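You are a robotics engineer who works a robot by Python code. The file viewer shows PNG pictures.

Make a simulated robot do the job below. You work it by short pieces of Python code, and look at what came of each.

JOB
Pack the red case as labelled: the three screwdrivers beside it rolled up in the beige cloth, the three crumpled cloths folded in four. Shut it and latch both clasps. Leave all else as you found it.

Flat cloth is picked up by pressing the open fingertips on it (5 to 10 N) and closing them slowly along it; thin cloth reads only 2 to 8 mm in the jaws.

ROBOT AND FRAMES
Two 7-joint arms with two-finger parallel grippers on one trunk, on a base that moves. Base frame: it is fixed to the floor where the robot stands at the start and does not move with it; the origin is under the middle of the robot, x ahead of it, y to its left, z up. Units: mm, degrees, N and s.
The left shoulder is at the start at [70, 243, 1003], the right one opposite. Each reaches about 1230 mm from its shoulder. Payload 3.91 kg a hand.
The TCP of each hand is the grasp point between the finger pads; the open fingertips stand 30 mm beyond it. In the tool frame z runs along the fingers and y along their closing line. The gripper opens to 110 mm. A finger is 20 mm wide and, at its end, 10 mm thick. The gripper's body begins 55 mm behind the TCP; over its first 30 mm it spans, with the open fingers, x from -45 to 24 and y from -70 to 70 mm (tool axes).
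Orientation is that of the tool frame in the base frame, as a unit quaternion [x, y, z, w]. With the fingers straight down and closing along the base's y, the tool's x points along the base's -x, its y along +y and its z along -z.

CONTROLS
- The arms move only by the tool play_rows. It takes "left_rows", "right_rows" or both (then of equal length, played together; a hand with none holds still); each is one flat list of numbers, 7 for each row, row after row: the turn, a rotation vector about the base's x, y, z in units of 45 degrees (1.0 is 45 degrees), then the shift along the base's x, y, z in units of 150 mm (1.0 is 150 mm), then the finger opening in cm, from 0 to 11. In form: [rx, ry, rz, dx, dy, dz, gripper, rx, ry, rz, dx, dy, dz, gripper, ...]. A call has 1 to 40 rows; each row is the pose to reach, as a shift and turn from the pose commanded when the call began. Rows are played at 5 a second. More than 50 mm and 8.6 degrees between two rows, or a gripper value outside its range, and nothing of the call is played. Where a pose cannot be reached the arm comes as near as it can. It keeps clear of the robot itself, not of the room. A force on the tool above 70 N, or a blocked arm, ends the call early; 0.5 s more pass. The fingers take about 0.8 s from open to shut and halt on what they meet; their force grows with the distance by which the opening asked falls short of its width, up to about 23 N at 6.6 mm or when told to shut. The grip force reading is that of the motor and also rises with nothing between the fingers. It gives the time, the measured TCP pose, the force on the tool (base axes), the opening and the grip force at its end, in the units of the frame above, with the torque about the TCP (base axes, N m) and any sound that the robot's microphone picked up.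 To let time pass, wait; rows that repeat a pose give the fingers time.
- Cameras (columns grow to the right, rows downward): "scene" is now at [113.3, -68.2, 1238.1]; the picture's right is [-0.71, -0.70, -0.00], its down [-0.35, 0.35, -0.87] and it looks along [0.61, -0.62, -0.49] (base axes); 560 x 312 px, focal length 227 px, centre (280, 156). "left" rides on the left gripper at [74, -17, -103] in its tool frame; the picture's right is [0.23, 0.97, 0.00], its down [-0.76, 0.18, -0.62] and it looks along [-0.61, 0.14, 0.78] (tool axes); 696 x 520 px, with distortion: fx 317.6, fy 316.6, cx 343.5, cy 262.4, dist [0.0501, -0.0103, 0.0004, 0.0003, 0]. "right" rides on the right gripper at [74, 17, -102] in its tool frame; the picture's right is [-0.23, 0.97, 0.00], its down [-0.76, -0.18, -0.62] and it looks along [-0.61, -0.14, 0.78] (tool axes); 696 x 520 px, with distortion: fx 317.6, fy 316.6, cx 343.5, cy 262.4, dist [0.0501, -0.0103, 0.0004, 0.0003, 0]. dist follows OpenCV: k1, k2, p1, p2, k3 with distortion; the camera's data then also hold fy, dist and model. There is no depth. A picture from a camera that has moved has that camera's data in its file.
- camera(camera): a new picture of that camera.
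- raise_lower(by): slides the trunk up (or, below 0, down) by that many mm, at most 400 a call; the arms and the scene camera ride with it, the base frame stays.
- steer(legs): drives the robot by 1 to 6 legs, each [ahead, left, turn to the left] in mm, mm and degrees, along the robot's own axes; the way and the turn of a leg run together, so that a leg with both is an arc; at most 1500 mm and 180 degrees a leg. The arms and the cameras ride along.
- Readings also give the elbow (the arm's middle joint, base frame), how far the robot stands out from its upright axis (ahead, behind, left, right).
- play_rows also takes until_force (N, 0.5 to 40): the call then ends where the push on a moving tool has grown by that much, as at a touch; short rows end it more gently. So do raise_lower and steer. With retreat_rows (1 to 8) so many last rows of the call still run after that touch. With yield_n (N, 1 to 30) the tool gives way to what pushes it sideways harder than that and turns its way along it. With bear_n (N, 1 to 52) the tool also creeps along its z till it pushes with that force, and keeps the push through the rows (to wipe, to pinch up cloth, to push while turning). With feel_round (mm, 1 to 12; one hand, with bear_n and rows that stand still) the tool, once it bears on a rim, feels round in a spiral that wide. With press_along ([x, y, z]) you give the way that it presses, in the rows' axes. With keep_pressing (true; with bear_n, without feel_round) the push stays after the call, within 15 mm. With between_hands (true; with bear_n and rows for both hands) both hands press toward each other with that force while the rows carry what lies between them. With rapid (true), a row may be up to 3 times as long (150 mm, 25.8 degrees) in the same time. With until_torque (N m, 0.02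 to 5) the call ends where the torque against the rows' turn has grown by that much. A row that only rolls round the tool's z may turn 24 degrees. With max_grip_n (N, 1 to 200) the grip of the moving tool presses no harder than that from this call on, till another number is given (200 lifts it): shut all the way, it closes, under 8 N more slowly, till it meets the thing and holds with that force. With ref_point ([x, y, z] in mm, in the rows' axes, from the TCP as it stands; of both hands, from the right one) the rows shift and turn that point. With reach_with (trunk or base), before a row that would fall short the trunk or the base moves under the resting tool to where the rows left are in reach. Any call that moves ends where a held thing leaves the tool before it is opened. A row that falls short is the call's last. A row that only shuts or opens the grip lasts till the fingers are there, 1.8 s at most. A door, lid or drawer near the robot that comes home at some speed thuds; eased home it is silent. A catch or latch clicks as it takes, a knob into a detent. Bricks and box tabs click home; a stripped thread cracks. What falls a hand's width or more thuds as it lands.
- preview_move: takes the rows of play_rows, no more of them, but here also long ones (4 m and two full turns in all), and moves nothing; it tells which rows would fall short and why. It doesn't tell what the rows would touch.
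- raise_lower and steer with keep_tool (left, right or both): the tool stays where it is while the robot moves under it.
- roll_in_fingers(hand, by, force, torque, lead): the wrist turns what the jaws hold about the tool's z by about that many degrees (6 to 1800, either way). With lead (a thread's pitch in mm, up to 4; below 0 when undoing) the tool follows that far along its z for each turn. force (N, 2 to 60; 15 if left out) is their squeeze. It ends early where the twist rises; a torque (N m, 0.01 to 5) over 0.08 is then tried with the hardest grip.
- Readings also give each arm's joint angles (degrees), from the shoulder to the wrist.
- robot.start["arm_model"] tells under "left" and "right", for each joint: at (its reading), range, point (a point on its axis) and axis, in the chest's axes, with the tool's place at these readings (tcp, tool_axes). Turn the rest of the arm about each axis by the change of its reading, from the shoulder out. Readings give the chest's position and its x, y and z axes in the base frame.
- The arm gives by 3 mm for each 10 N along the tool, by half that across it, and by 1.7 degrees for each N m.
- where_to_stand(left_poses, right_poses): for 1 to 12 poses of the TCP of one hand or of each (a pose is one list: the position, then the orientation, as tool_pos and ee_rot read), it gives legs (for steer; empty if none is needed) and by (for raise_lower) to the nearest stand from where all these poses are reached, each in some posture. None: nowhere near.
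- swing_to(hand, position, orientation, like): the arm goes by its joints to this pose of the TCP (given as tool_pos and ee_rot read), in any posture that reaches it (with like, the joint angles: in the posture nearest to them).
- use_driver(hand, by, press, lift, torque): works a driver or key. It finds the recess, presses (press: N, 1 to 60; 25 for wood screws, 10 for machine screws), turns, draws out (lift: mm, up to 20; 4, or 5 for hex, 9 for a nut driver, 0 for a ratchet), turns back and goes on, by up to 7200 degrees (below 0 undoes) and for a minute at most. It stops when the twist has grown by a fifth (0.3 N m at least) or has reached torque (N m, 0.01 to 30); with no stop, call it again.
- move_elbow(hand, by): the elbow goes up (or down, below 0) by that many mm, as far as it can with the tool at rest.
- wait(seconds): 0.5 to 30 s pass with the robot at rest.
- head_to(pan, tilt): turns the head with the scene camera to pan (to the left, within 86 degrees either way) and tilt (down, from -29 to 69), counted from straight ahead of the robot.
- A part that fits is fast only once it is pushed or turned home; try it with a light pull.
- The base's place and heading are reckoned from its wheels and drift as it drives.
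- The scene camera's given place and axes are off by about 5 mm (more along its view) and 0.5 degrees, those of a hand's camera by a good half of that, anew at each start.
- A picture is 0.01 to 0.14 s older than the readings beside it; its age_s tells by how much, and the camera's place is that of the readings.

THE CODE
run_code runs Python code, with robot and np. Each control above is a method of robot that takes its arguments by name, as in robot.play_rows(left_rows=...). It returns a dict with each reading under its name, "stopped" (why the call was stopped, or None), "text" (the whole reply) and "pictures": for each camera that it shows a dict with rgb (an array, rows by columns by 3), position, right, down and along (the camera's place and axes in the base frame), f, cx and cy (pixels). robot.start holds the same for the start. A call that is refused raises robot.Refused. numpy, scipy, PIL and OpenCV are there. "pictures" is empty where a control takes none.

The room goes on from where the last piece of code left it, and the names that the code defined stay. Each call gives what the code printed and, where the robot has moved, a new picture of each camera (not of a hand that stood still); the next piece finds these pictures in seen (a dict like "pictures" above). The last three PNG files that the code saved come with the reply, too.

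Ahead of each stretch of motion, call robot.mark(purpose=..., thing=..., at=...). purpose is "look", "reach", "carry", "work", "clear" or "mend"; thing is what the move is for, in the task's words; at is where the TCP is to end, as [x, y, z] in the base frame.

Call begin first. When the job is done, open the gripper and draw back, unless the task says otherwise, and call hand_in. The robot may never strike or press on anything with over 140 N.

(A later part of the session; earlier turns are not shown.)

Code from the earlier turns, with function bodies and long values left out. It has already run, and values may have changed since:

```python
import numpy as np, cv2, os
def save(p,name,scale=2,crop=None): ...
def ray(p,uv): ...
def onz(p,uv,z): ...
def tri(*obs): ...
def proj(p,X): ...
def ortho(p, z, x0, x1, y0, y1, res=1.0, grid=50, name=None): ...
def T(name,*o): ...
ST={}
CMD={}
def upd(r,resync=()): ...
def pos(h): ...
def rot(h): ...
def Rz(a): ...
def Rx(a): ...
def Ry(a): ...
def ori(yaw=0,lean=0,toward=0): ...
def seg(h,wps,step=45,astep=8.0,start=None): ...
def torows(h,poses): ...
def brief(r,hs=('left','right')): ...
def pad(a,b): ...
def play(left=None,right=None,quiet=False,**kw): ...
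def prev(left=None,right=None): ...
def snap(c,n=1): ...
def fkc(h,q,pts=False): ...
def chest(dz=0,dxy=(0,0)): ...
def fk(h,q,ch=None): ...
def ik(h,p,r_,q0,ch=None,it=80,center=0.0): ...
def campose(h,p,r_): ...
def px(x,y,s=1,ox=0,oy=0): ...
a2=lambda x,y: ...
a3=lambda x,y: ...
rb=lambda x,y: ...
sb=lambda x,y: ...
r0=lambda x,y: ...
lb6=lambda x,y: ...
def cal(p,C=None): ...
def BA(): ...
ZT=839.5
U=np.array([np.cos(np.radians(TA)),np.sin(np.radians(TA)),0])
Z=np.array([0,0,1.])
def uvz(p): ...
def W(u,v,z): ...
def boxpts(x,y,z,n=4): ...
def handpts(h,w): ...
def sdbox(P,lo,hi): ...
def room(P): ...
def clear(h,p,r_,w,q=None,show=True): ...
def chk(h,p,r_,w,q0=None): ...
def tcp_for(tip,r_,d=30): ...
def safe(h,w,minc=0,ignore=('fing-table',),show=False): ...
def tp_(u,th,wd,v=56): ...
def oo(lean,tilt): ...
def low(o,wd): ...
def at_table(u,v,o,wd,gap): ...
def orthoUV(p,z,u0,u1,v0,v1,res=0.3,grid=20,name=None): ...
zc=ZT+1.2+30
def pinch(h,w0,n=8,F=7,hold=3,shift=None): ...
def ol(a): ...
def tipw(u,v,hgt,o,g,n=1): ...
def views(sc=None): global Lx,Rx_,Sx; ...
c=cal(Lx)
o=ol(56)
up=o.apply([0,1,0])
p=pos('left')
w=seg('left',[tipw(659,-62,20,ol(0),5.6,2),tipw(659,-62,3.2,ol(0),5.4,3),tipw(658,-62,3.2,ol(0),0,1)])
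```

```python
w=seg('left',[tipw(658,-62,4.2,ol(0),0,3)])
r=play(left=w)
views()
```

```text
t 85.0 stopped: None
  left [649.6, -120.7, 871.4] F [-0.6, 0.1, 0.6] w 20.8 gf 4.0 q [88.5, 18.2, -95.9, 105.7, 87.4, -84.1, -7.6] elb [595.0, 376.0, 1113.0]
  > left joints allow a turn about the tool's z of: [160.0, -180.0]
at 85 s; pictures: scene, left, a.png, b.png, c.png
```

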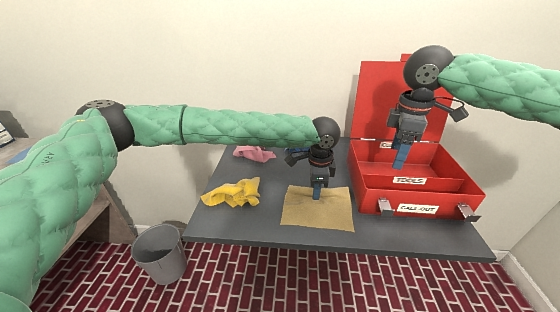

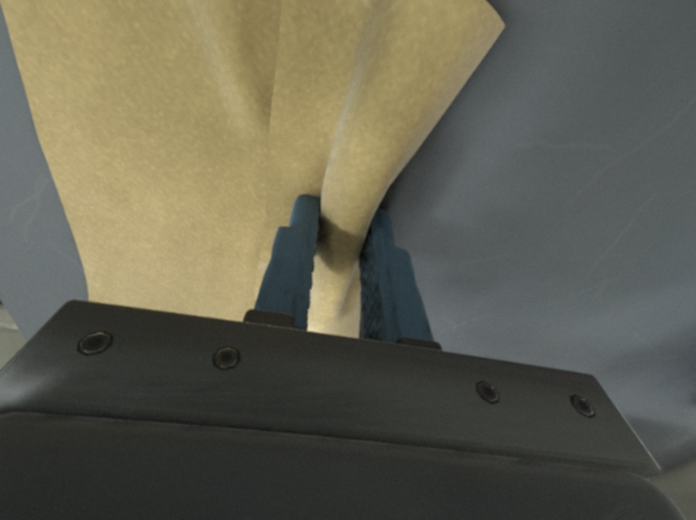

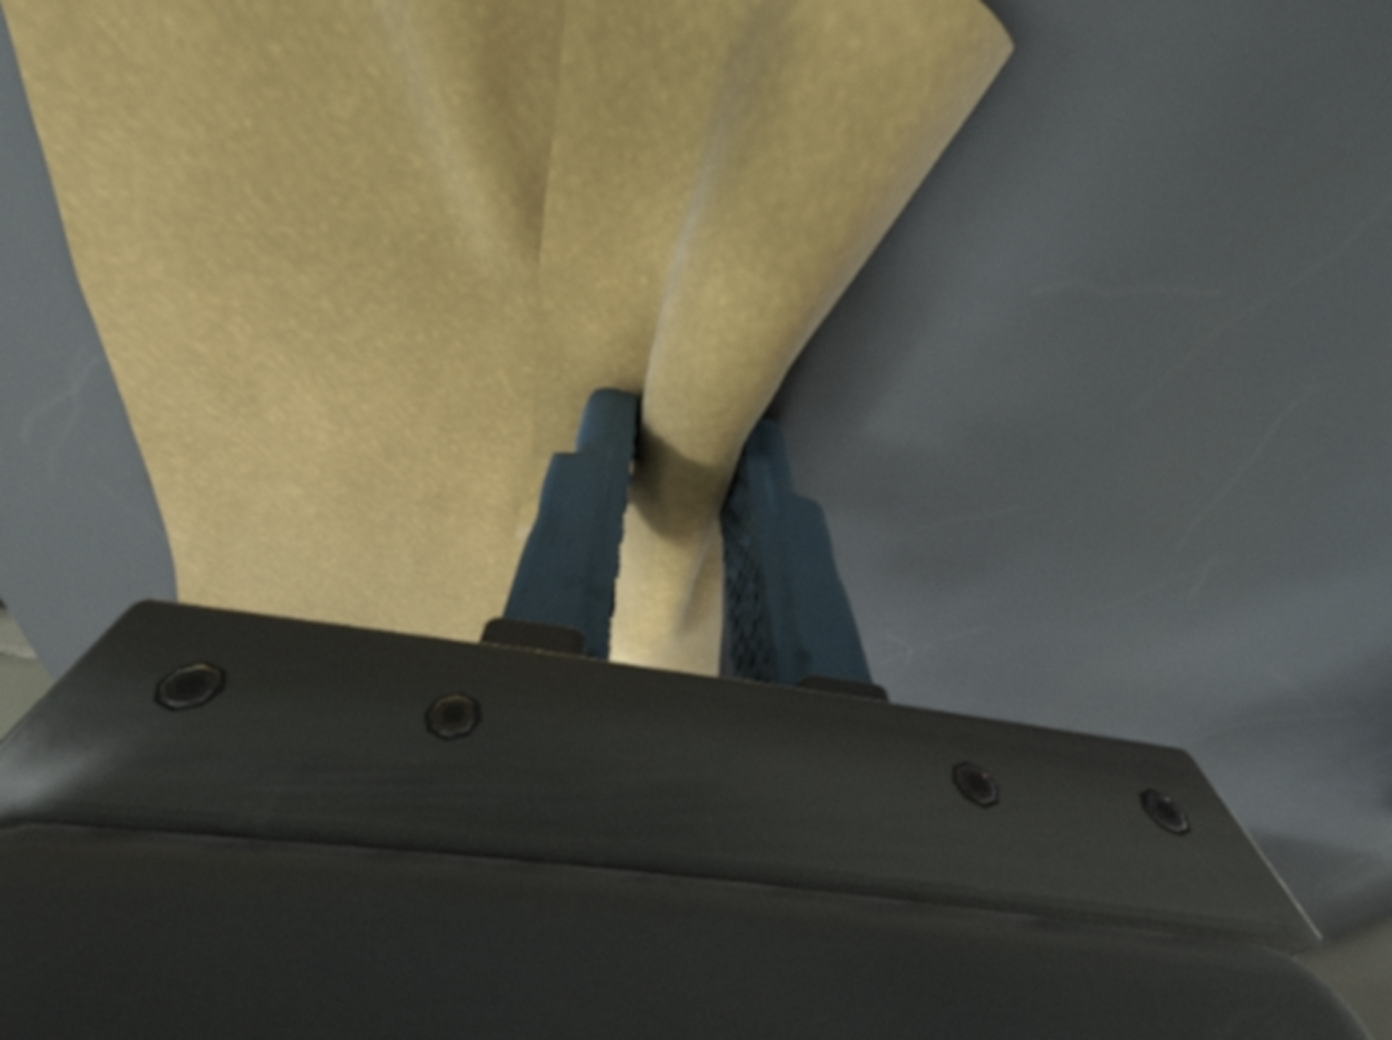

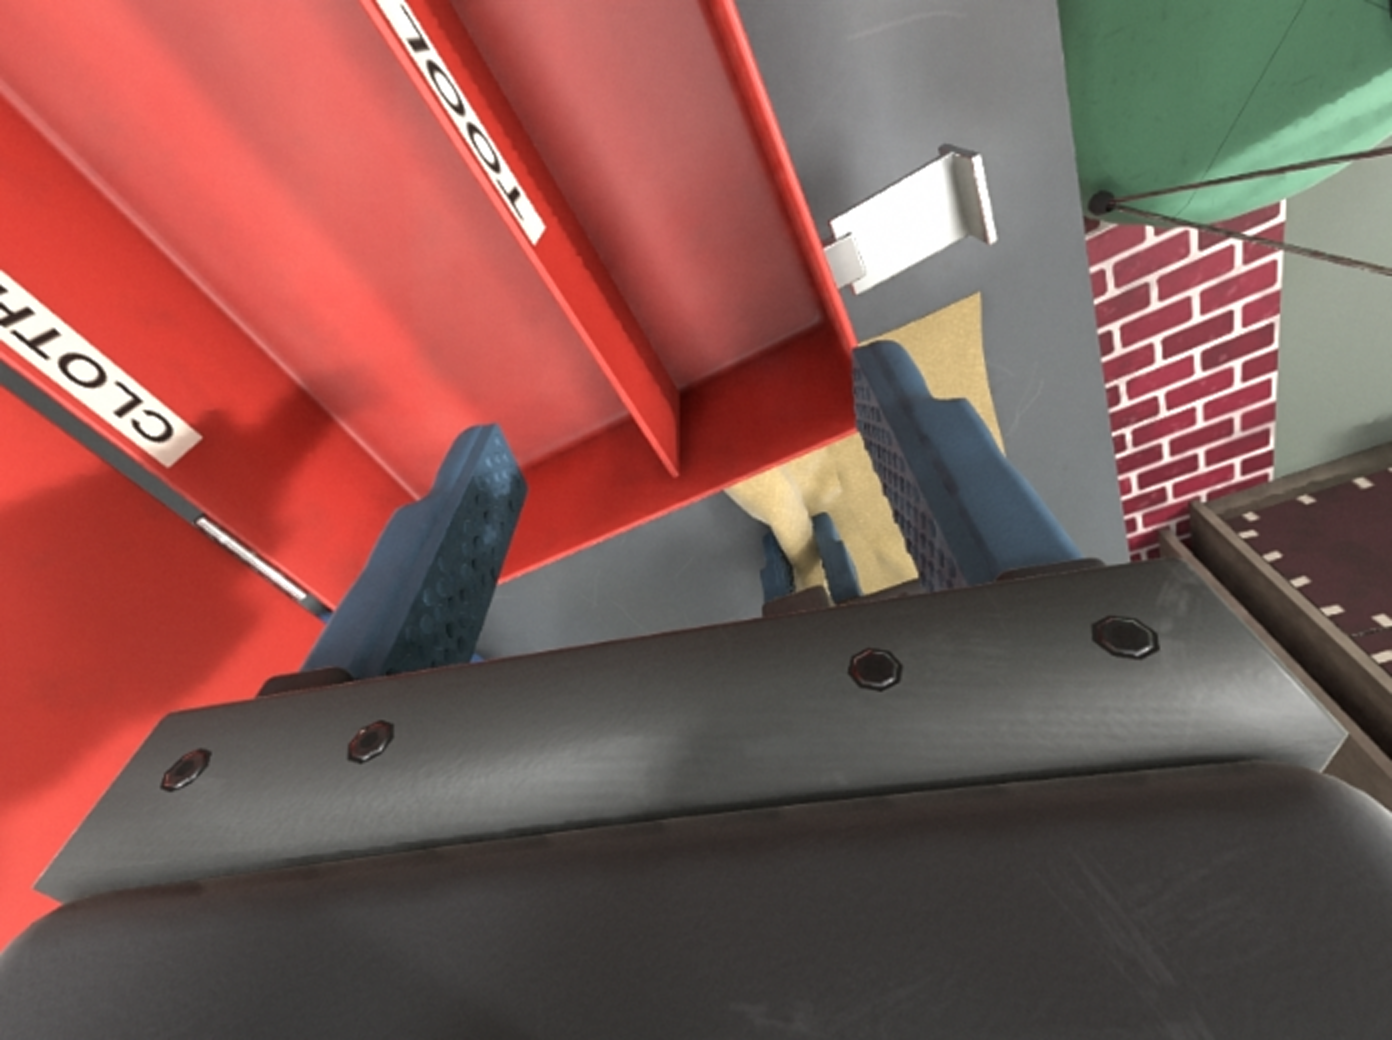

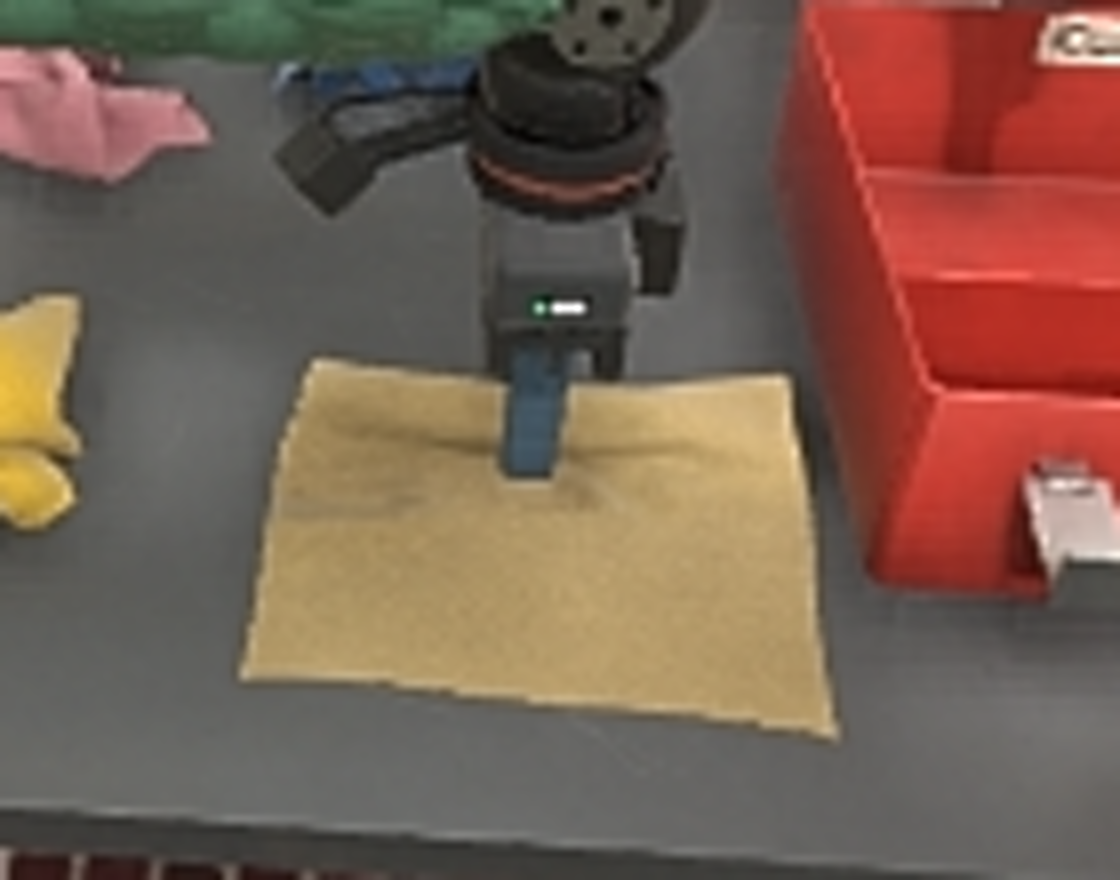

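```python
def bw(u,hc,a,g,v=-62,d=10):
    o=ol(a);return (tcp_for(W(u,v,ZT+hc),o,30-d),o,g)
def hmin(a,wd,d=10,gap=3.5):
    a_=np.radians(a)
    return max(gap+d*np.cos(a_)+(wd/2+10)*abs(np.sin(a_)), 4+57*np.sin(a_)-(85-d)*np.cos(a_))
w=[bw(658,hmin(a,22)+1.0,a,1.6) for a in np.linspace(4,66,10)]
safe('left',w,1)
robot.mark(purpose="work",thing="the screwdrivers in the beige cloth",at=[float(v) for v in w[-1][0]])
r=play(left=w)
views()
```

```text
left rows 10 worst ('body-table', np.float64(6.1849781863093085), 9) ikerr 0.0 qend [  94.   13. -116.  125.   17.  -96.   28.]
t 87.8 stopped: None
  left [631.3, -119.8, 873.1] F [-0.5, -0.4, -1.4] w 19.5 gf 9.5 q [92.3, 13.8, -115.2, 124.5, 16.3, -95.3, 26.8] elb [603.0, 339.0, 1141.0]
  > left joints allow a turn about the tool's z of: [130.0, -230.0]
at 88 s; pictures: scene, left, a.png, b.png, c.png
```

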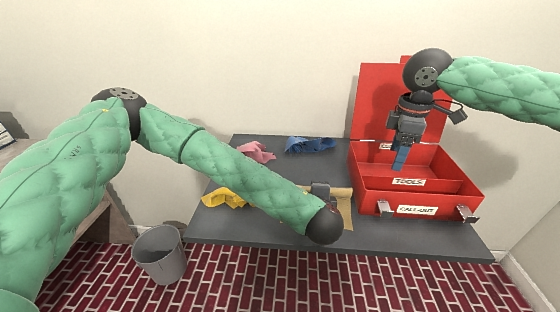

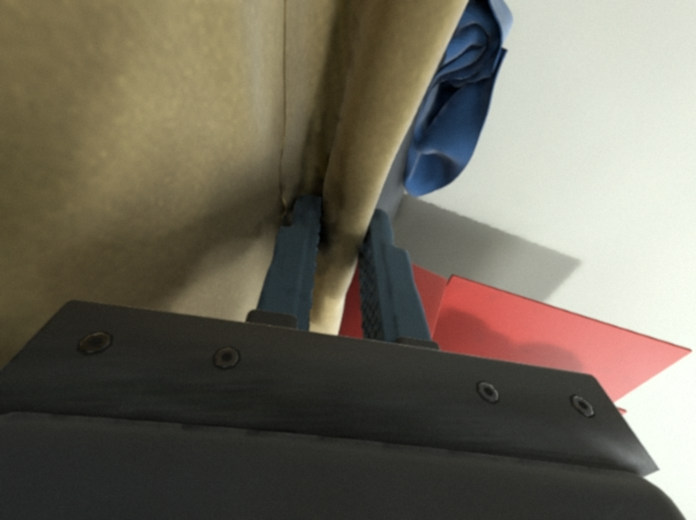

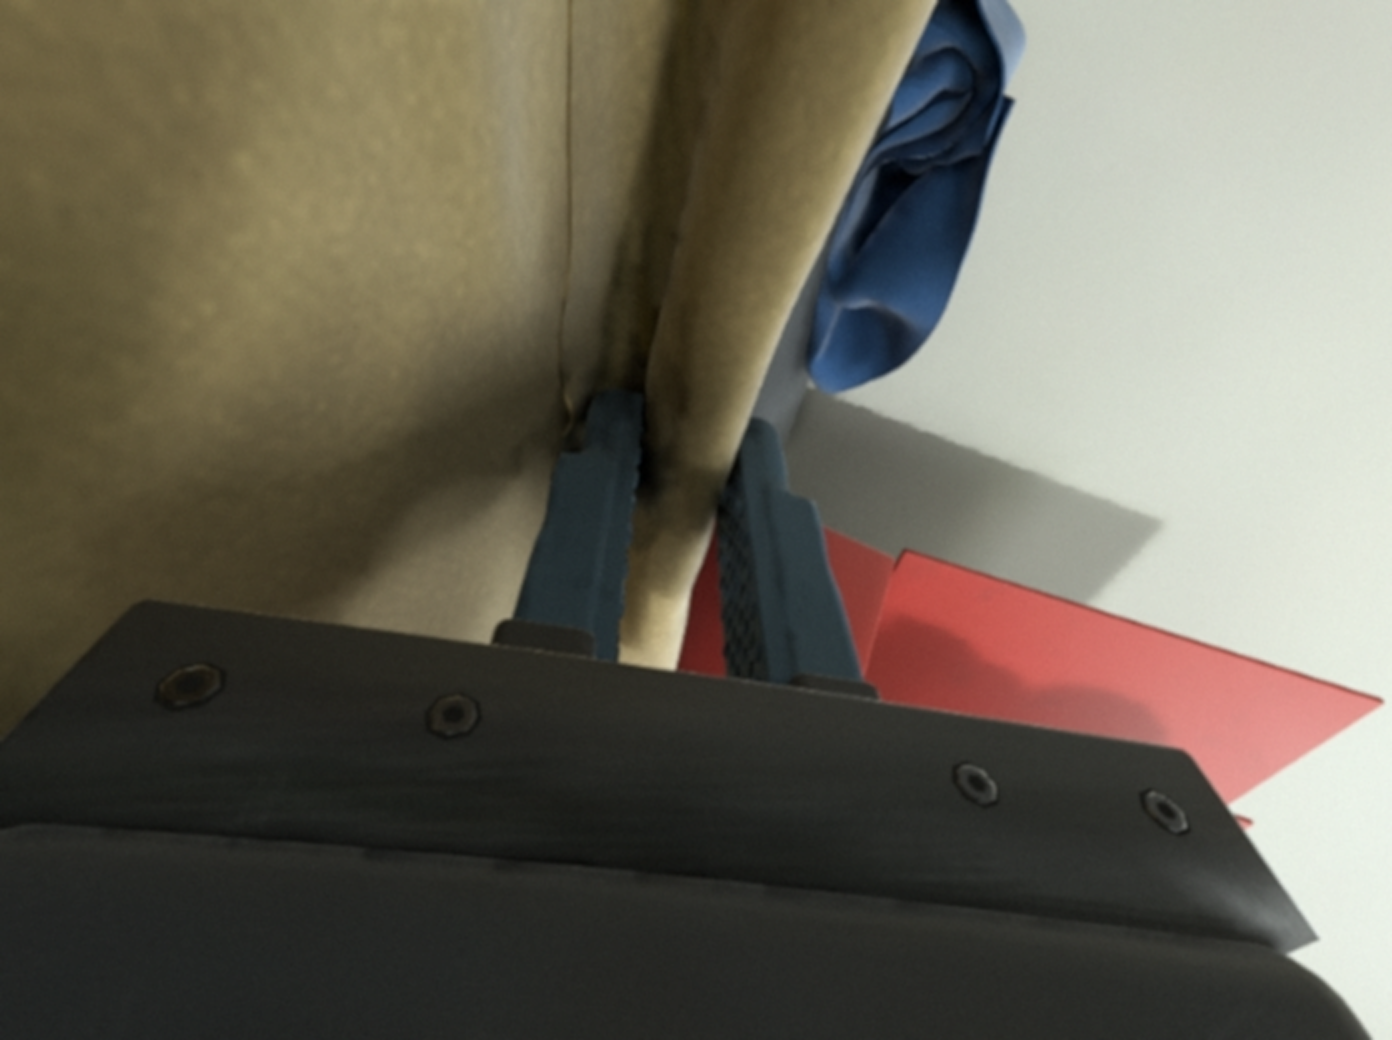

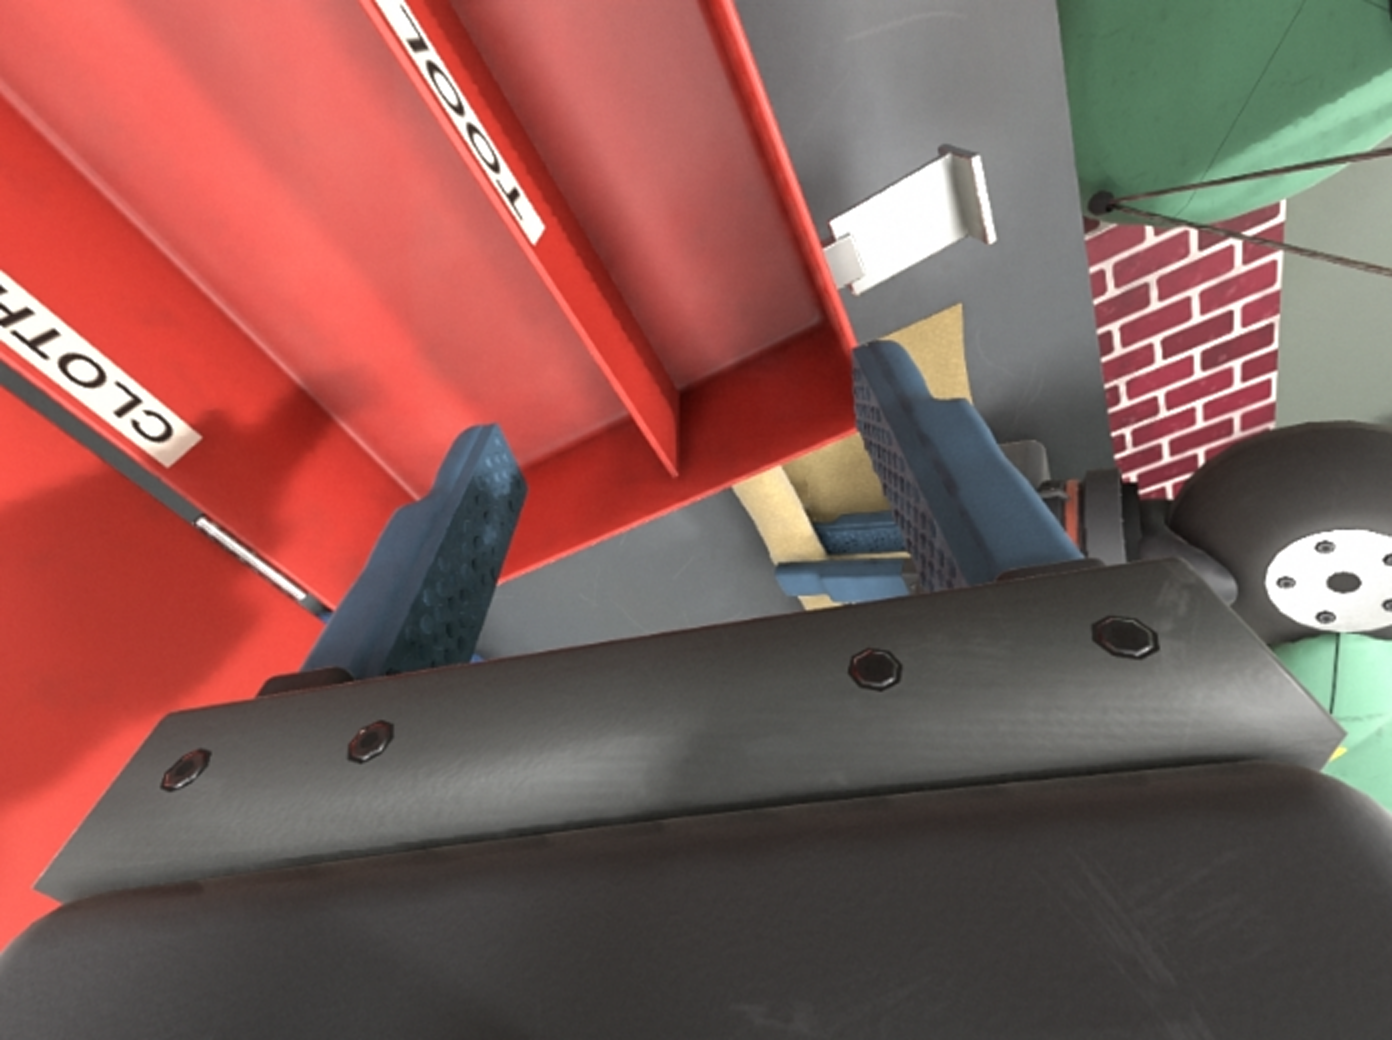

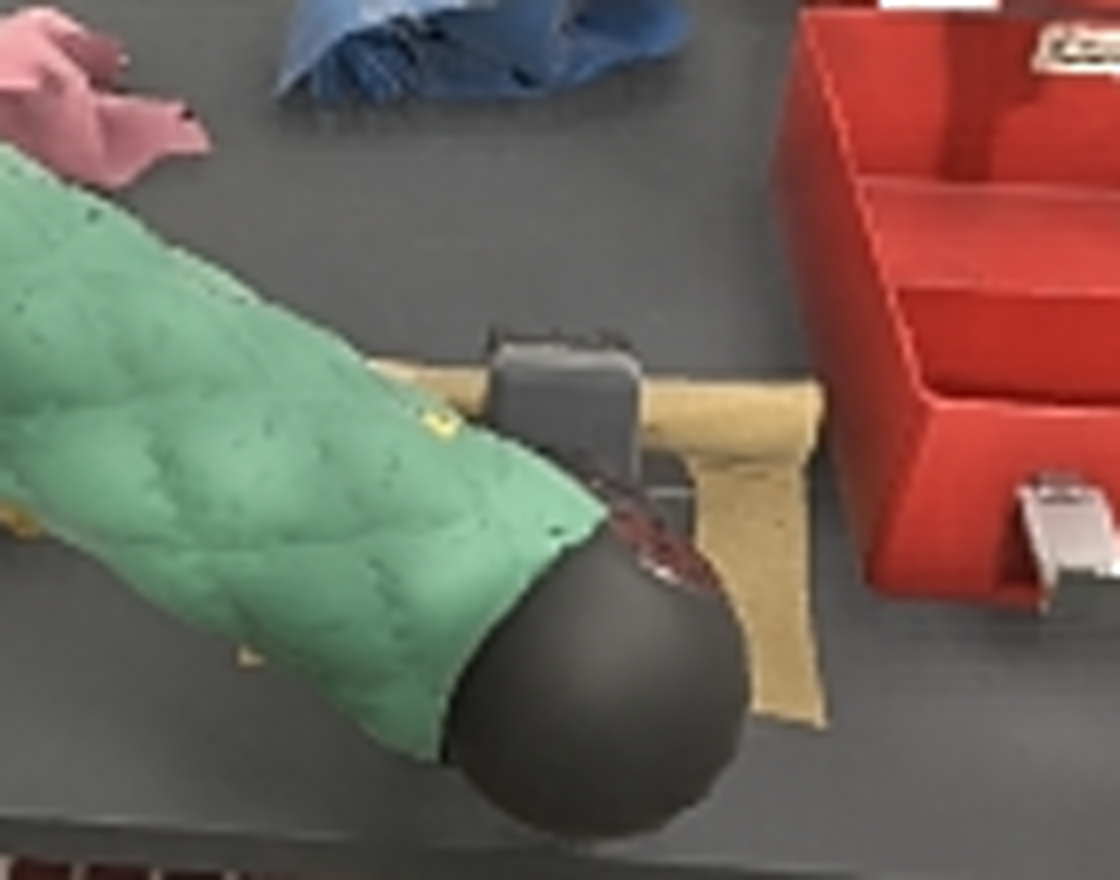

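```python
def op_(a): return ori(-5.2+180,a,-5.2)  # closing line along v, camera on top, hand leaning toward the robot
def opb(a): return ori(-5.2,a,-5.2)
for f in(op_,opb):
    o=f(78);print(o.apply([1,0,0]).round(2))
    for u in(800,720,640):
        qq=np.array(ST['left_joint angles']);qq[6]+=(-90 if f is op_ else 90)
        chk('left',tcp_for(W(u,-62,ZT+30),o),o,50,qq)
```

```text
[ 0.21 -0.02  0.98]
left [ 762. -132.  876.] [  93.   13. -118.  110.    5.  -88.  -63.] err 0.4 elb [ 607.  329. 1145.]
    [('body-table', 4), ('wrist-table', 18), ('fing-table', 20), ('fore-table', 31), ('body-case', 65)]
left [ 682. -124.  876.] [  93.   12. -119.  119.    5.  -97.  -61.] err 0.0 elb [ 607.  324. 1144.]
    [('body-table', 4), ('wrist-table', 18), ('fing-table', 20), ('fore-table', 31), ('body-case', 65)]
left [ 603. -117.  876.] [  92.   10. -120.  127.    5. -106.  -59.] err 0.1 elb [ 610.  306. 1136.]
    [('body-table', 4), ('wrist-table', 18), ('fing-table', 20), ('fore-table', 51), ('body-case', 72)]
[-0.21  0.02 -0.98]
left [ 762. -132.  876.] [  93.   13. -118.  110.    5.  -88.  117.] err 0.4 elb [ 607.  329. 1145.]
    [('cam-table', -13), ('wrist-table', 18), ('fing-table', 20), ('body-table', 24), ('fore-table', 31)]
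left [ 682. -124.  876.] [  93.   12. -119.  119.    5.  -97.  119.] err 0.0 elb [ 607.  324. 1144.]
    [('cam-table', -13), ('wrist-table', 18), ('fing-table', 20), ('body-table', 24), ('fore-table', 31)]
left [ 603. -117.  876.] [  92.   10. -120.  127.    5. -106.  121.] err 0.1 elb [ 610.  306. 1136.]
    [('cam-table', -5), ('wrist-table', 18), ('fing-table', 20), ('body-table', 24), ('fore-table', 51)]
at 88 s; pictures: none, as the robot has not moved
```

```python
h66=hmin(66,21)+1.0
w=[bw(u,h66,66,1.6) for u in np.linspace(670,762,6)]
o=ol(66);up=o.apply([0,1,0]);p=w[-1][0]-Z*1.0
w+=[(p+up*3,o,2.6),(p+up*4,o,2.8),(p+up*4-U*12,o,2.8),(p+up*4-U*30+Z*1,o,2.8),(p+up*4-U*50+Z*10,o,2.8)]
safe('left',w,1)
robot.mark(purpose="work",thing="the screwdrivers in the beige cloth",at=[float(v) for v in w[-1][0]])
r=play(left=w)
views((250,120,390,250))
```

```text
left rows 11 worst ('body-table', np.float64(5.728205457488002), 0) ikerr 0.2 qend [  94.   14. -114.  119.   18.  -90.   24.]
t 90.5 stopped: None
  left [686.5, -124.2, 884.4] F [-0.4, 0.1, -0.6] w 28.1 gf 0.1 q [93.8, 14.6, -114.5, 119.2, 17.4, -89.6, 24.3] elb [602.0, 346.0, 1155.0]
  > left joints allow a turn about the tool's z of: [240.0, -230.0]
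at 91 s; pictures: scene, left, a.png, b.png, c.png
```

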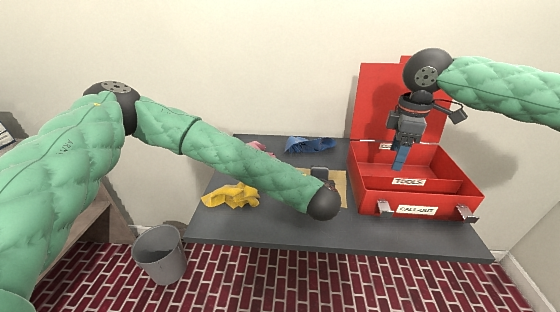

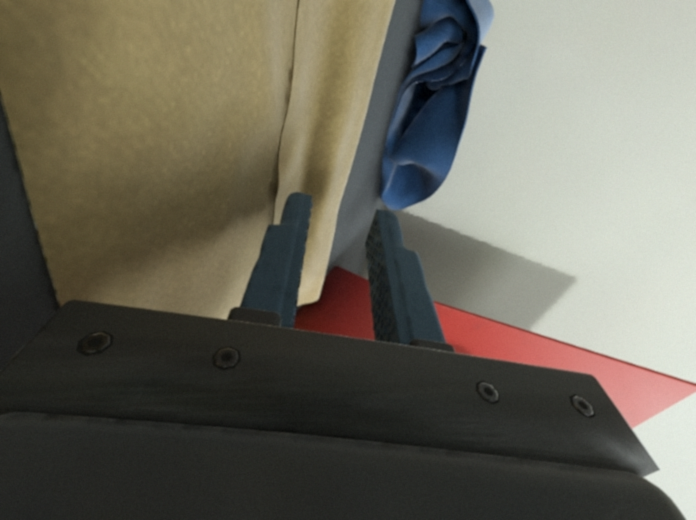

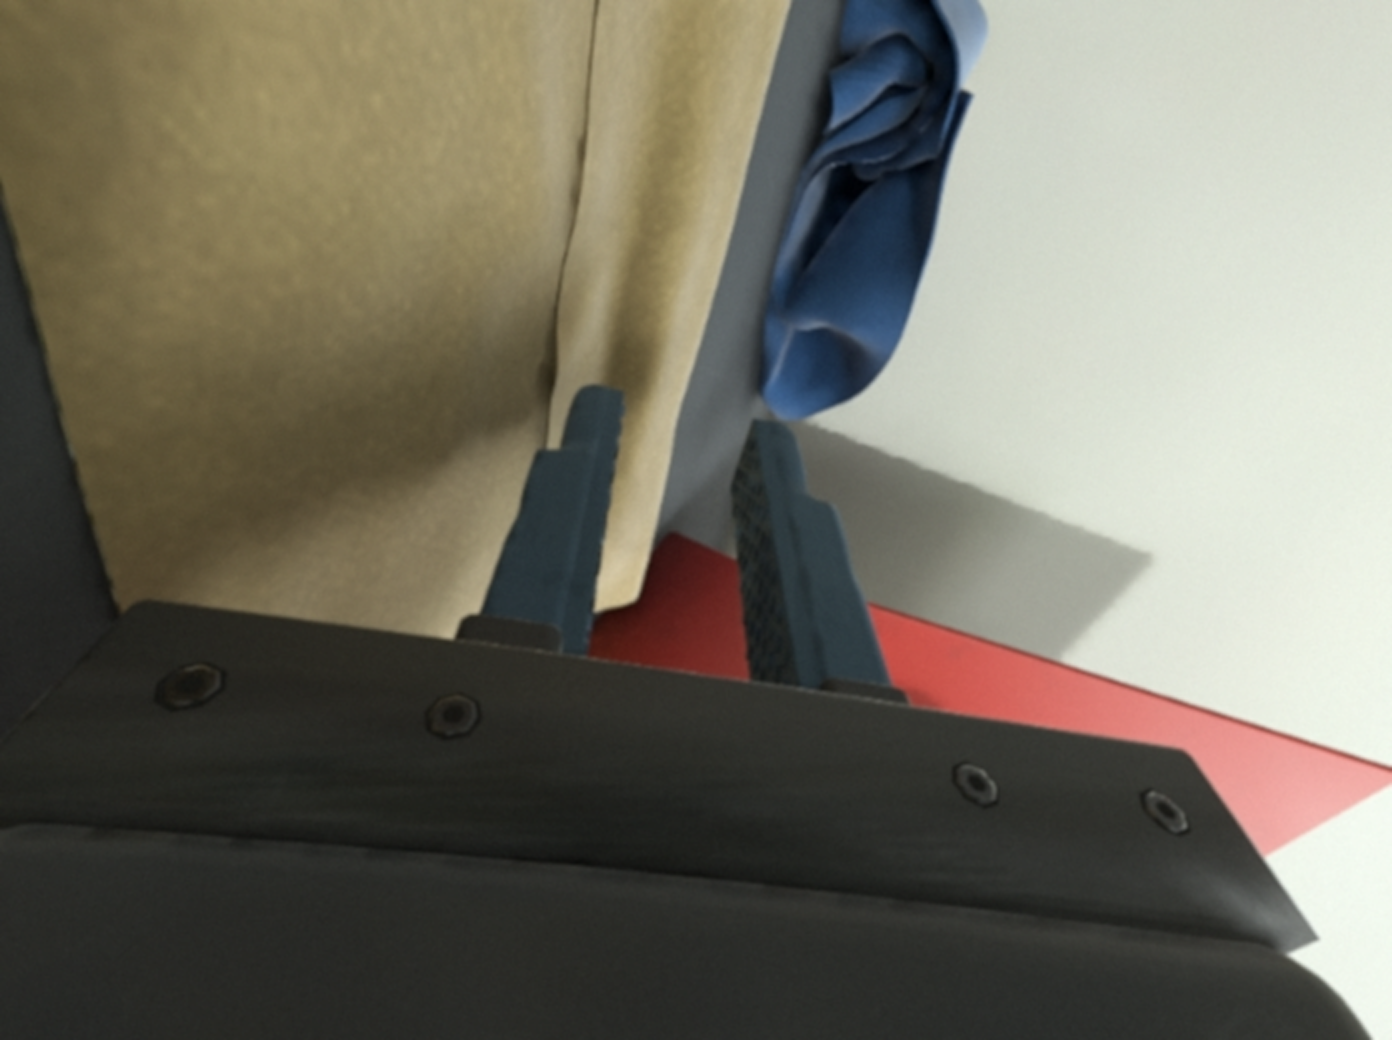

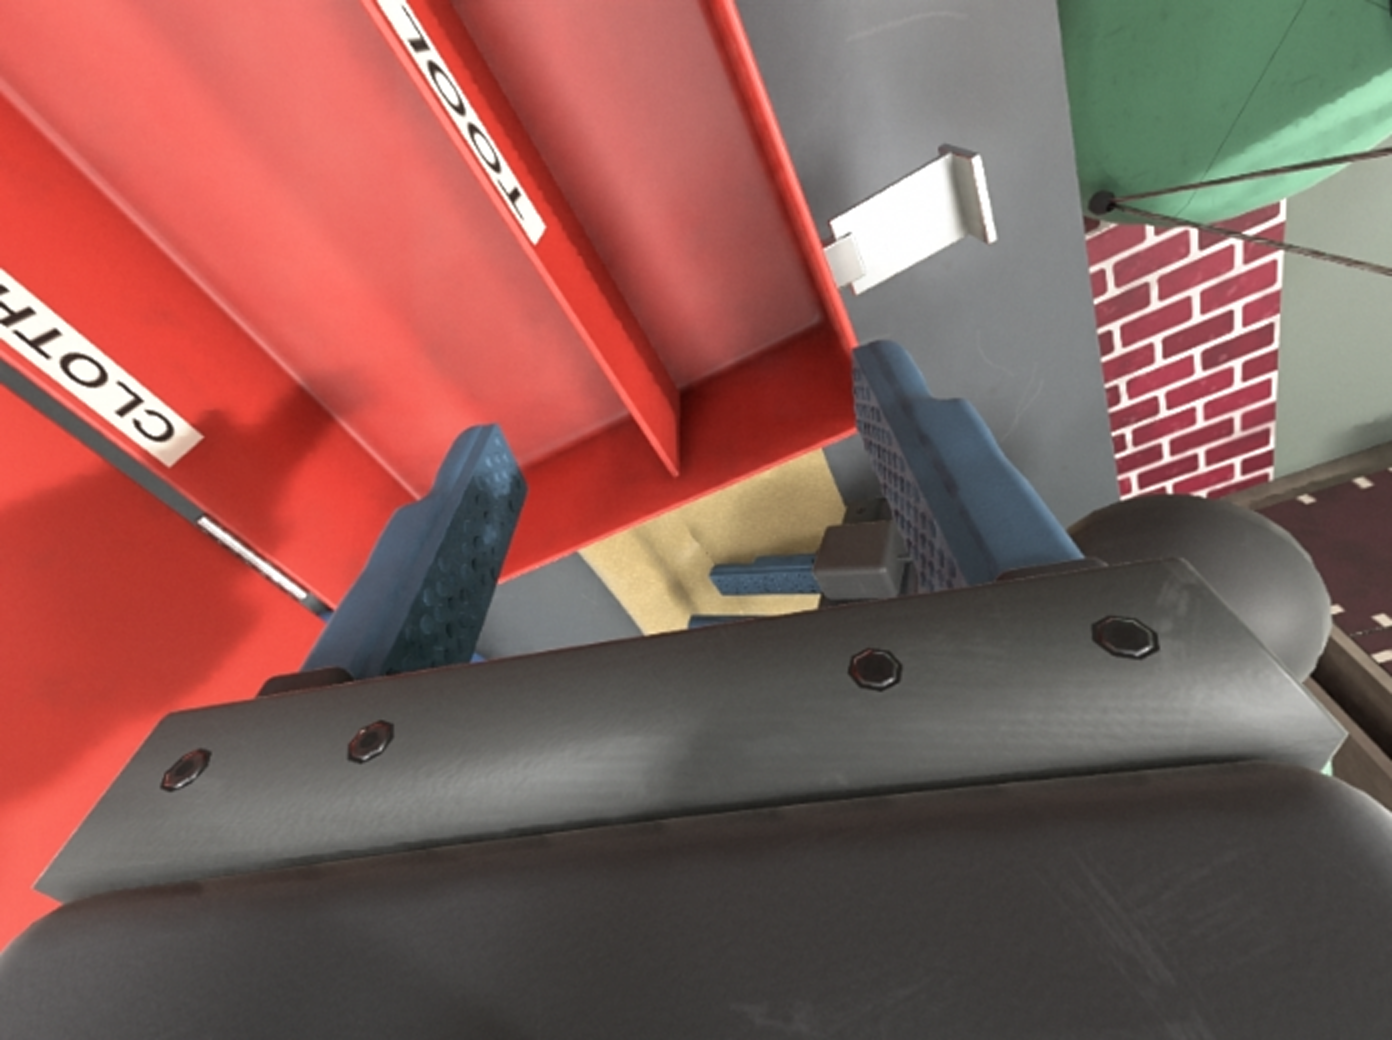

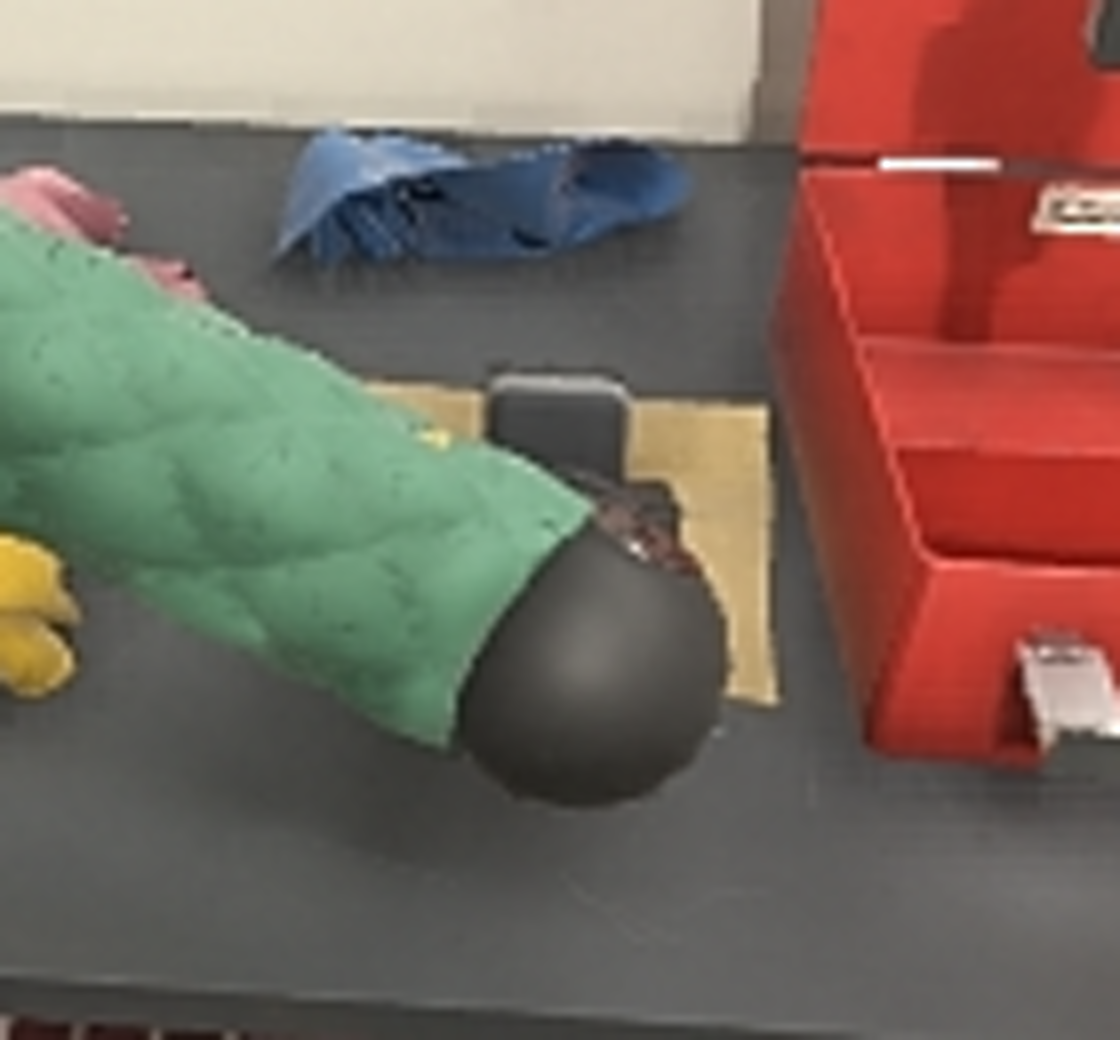

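```python
w=seg('left',[tipw(735,-62,55,ol(40),5),tipw(755,-62,48,ol(10),7)],astep=8)
safe('left',w,2)
robot.mark(purpose="mend",thing="the screwdrivers in the beige cloth",at=[float(v) for v in w[-1][0]])
r=play(left=w)
views((250,120,390,250))
orthoUV(cal(Lx),ZT+3,600,860,-190,70,0.25,20,'b.png');
```

```text
left rows 8 worst ('body-table', np.float64(34.36005339445239), 0) ikerr 0.0 qend [ 95.  16. -99.  98.  83. -80. -12.]
t 92.5 stopped: None
  left [741.1, -128.8, 913.9] F [-0.4, -0.1, -0.4] w 70.0 gf 0.2 q [94.0, 16.4, -98.4, 98.2, 83.3, -80.0, -12.3] elb [598.0, 360.0, 1166.0]
  > left joints allow a turn about the tool's z of: [160.0, -200.0]
at 93 s; pictures: scene, left, a.png, c.png, b.png
```

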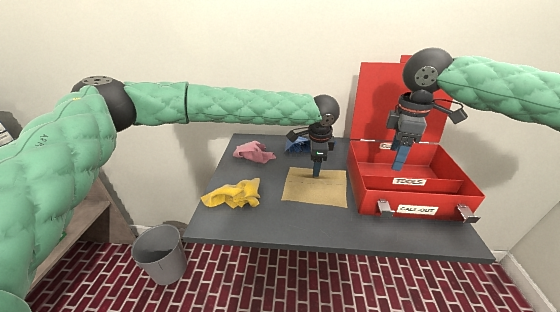

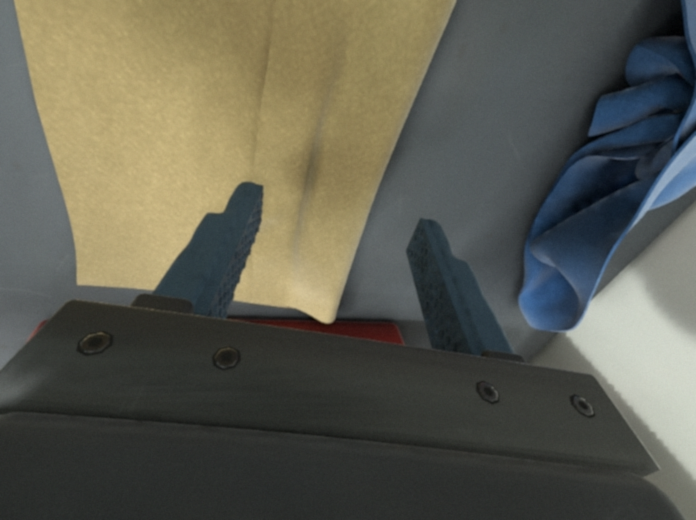

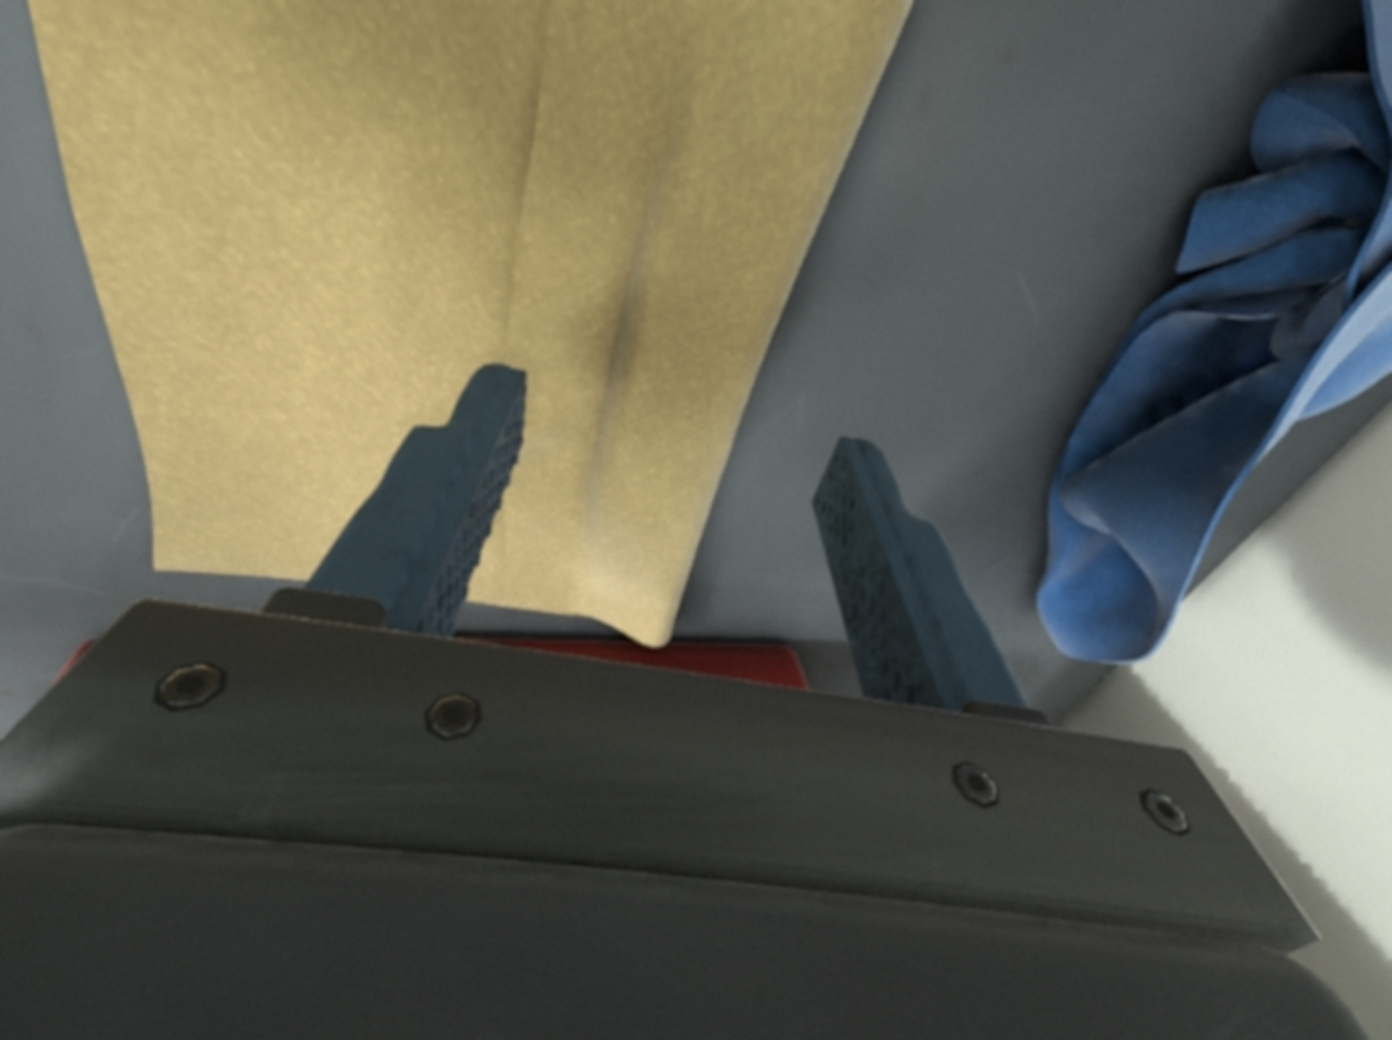

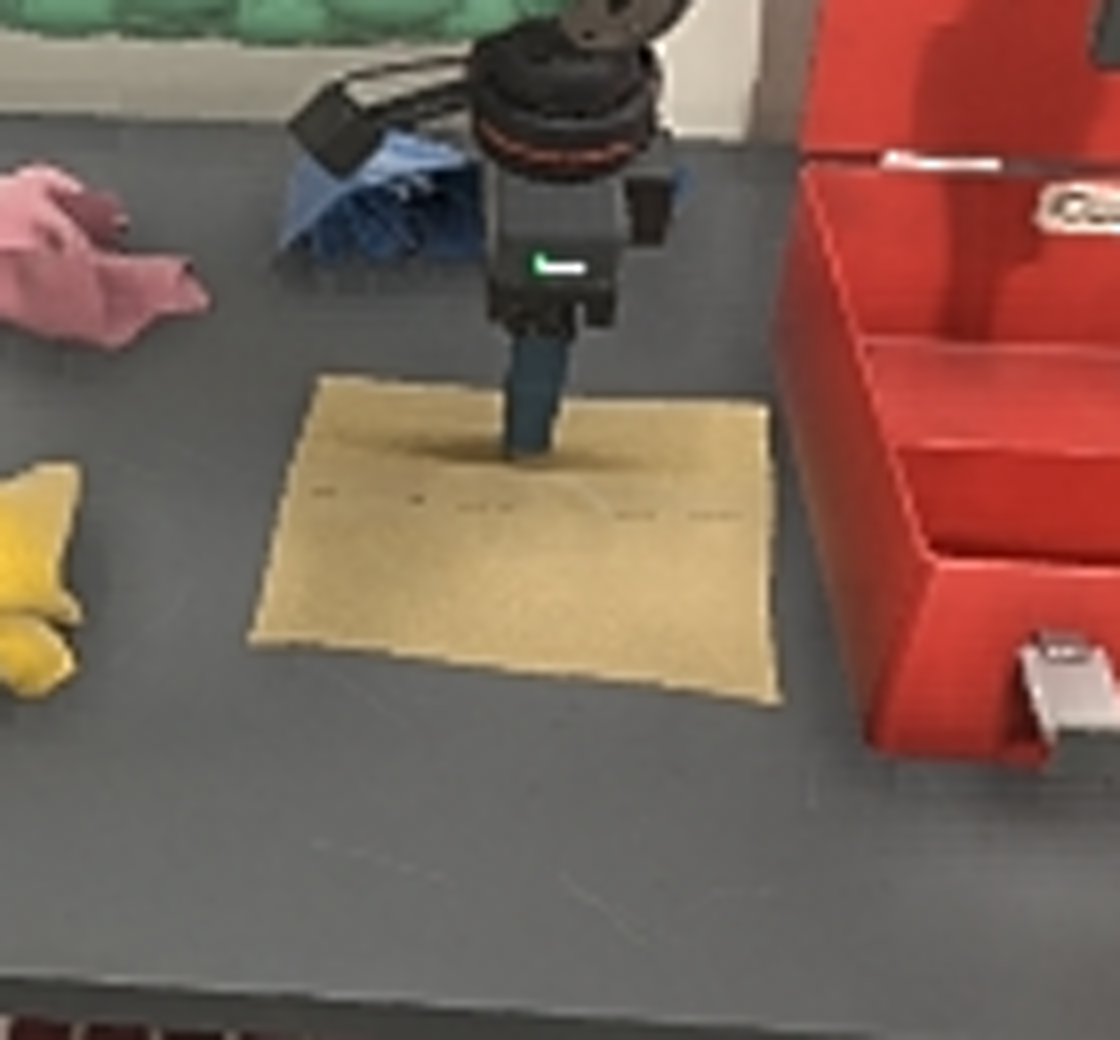

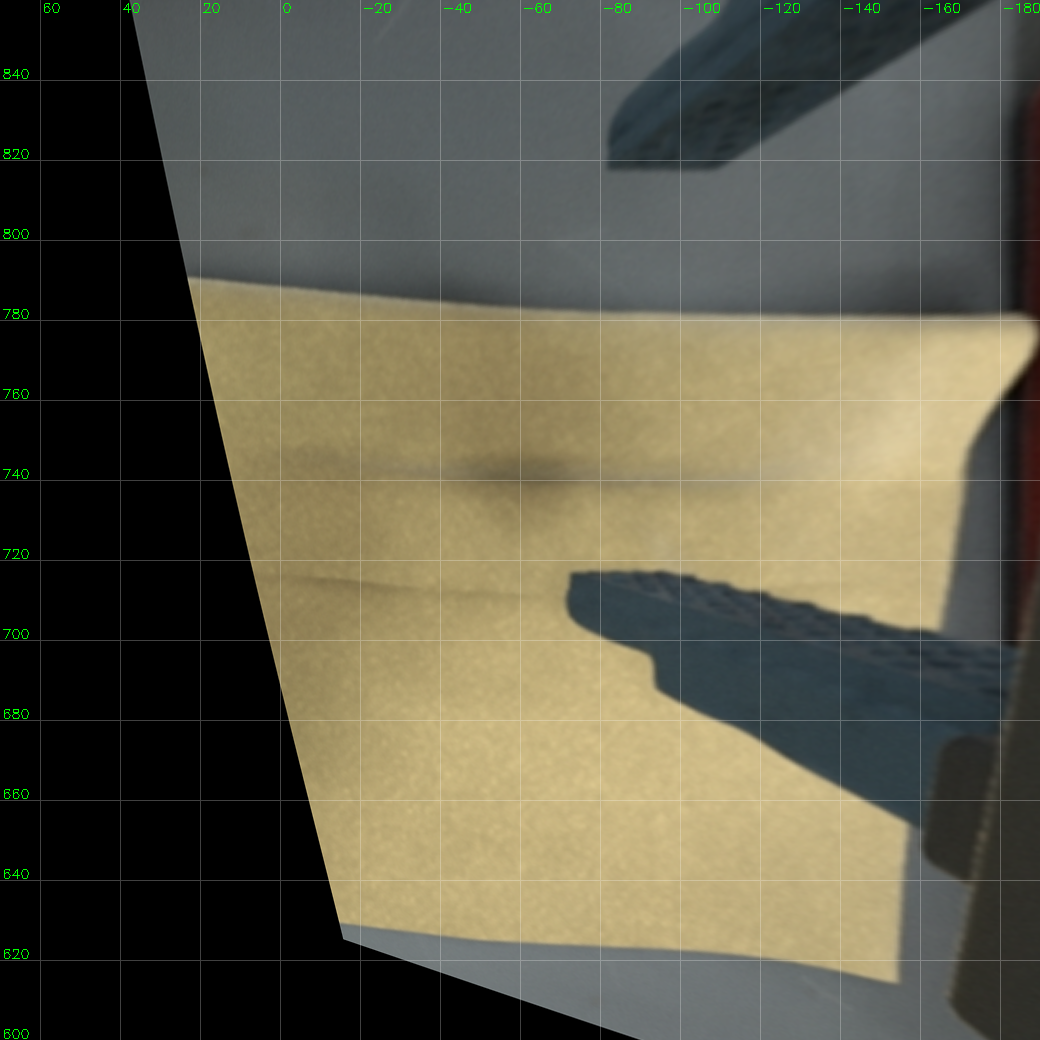

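```python
w=seg('left',[tipw(752,-62,32,ol(3),0,3),tipw(750,-62,18,ol(0),0,2)])
robot.mark(purpose="work",thing="the screwdrivers in the beige cloth",at=[float(v) for v in W(790,-62,ZT+44)])
r=play(left=w,max_grip_n=200,quiet=True)
r=play(left=seg('left',[tipw(750,-62,8,ol(0),0,4)]),until_force=2.5)
print('h',pos('left')[2]-30-ZT)
p=CMD['left'][0]
r=play(left=seg('left',[(p+U*40,ol(0),0,10)]),bear_n=3)
print('h',pos('left')[2]-30-ZT)
views((250,120,390,250))
orthoUV(cal(Lx),ZT+3,600,860,-190,70,0.25,20,'b.png');
```

```text
t 95.1 stopped: stopped in row 3 (left hand): the force on the tool changed by as much as was asked; the commanded pose now lies on the row's line, as far along as the tool got
  left [741.0, -129.4, 881.9] F [-0.4, 0.1, 1.4] w 0.0 gf 17.5 q [91.0, 15.2, -98.1, 93.2, 90.6, -82.0, -17.3] elb [601.0, 349.0, 1139.0]
  > left joints allow a turn about the tool's z of: [150.0, -190.0]
  > stopped in row 3 (left hand): the force on the tool changed by as much as was asked; the commanded pose now lies on the row's line, as far along as the tool got
h 12.399999999999977
t 97.6 stopped: None
  left [781.0, -133.1, 881.7] F [-0.9, 0.0, 2.4] w 0.0 gf 18.2 q [90.3, 13.5, -97.3, 87.0, 90.9, -82.6, -21.9] elb [604.0, 333.0, 1134.0]
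  > left joints allow a turn about the tool's z of: [150.0, -190.0]
h 12.200000000000045
at 98 s; pictures: scene, left, a.png, c.png, b.png
```

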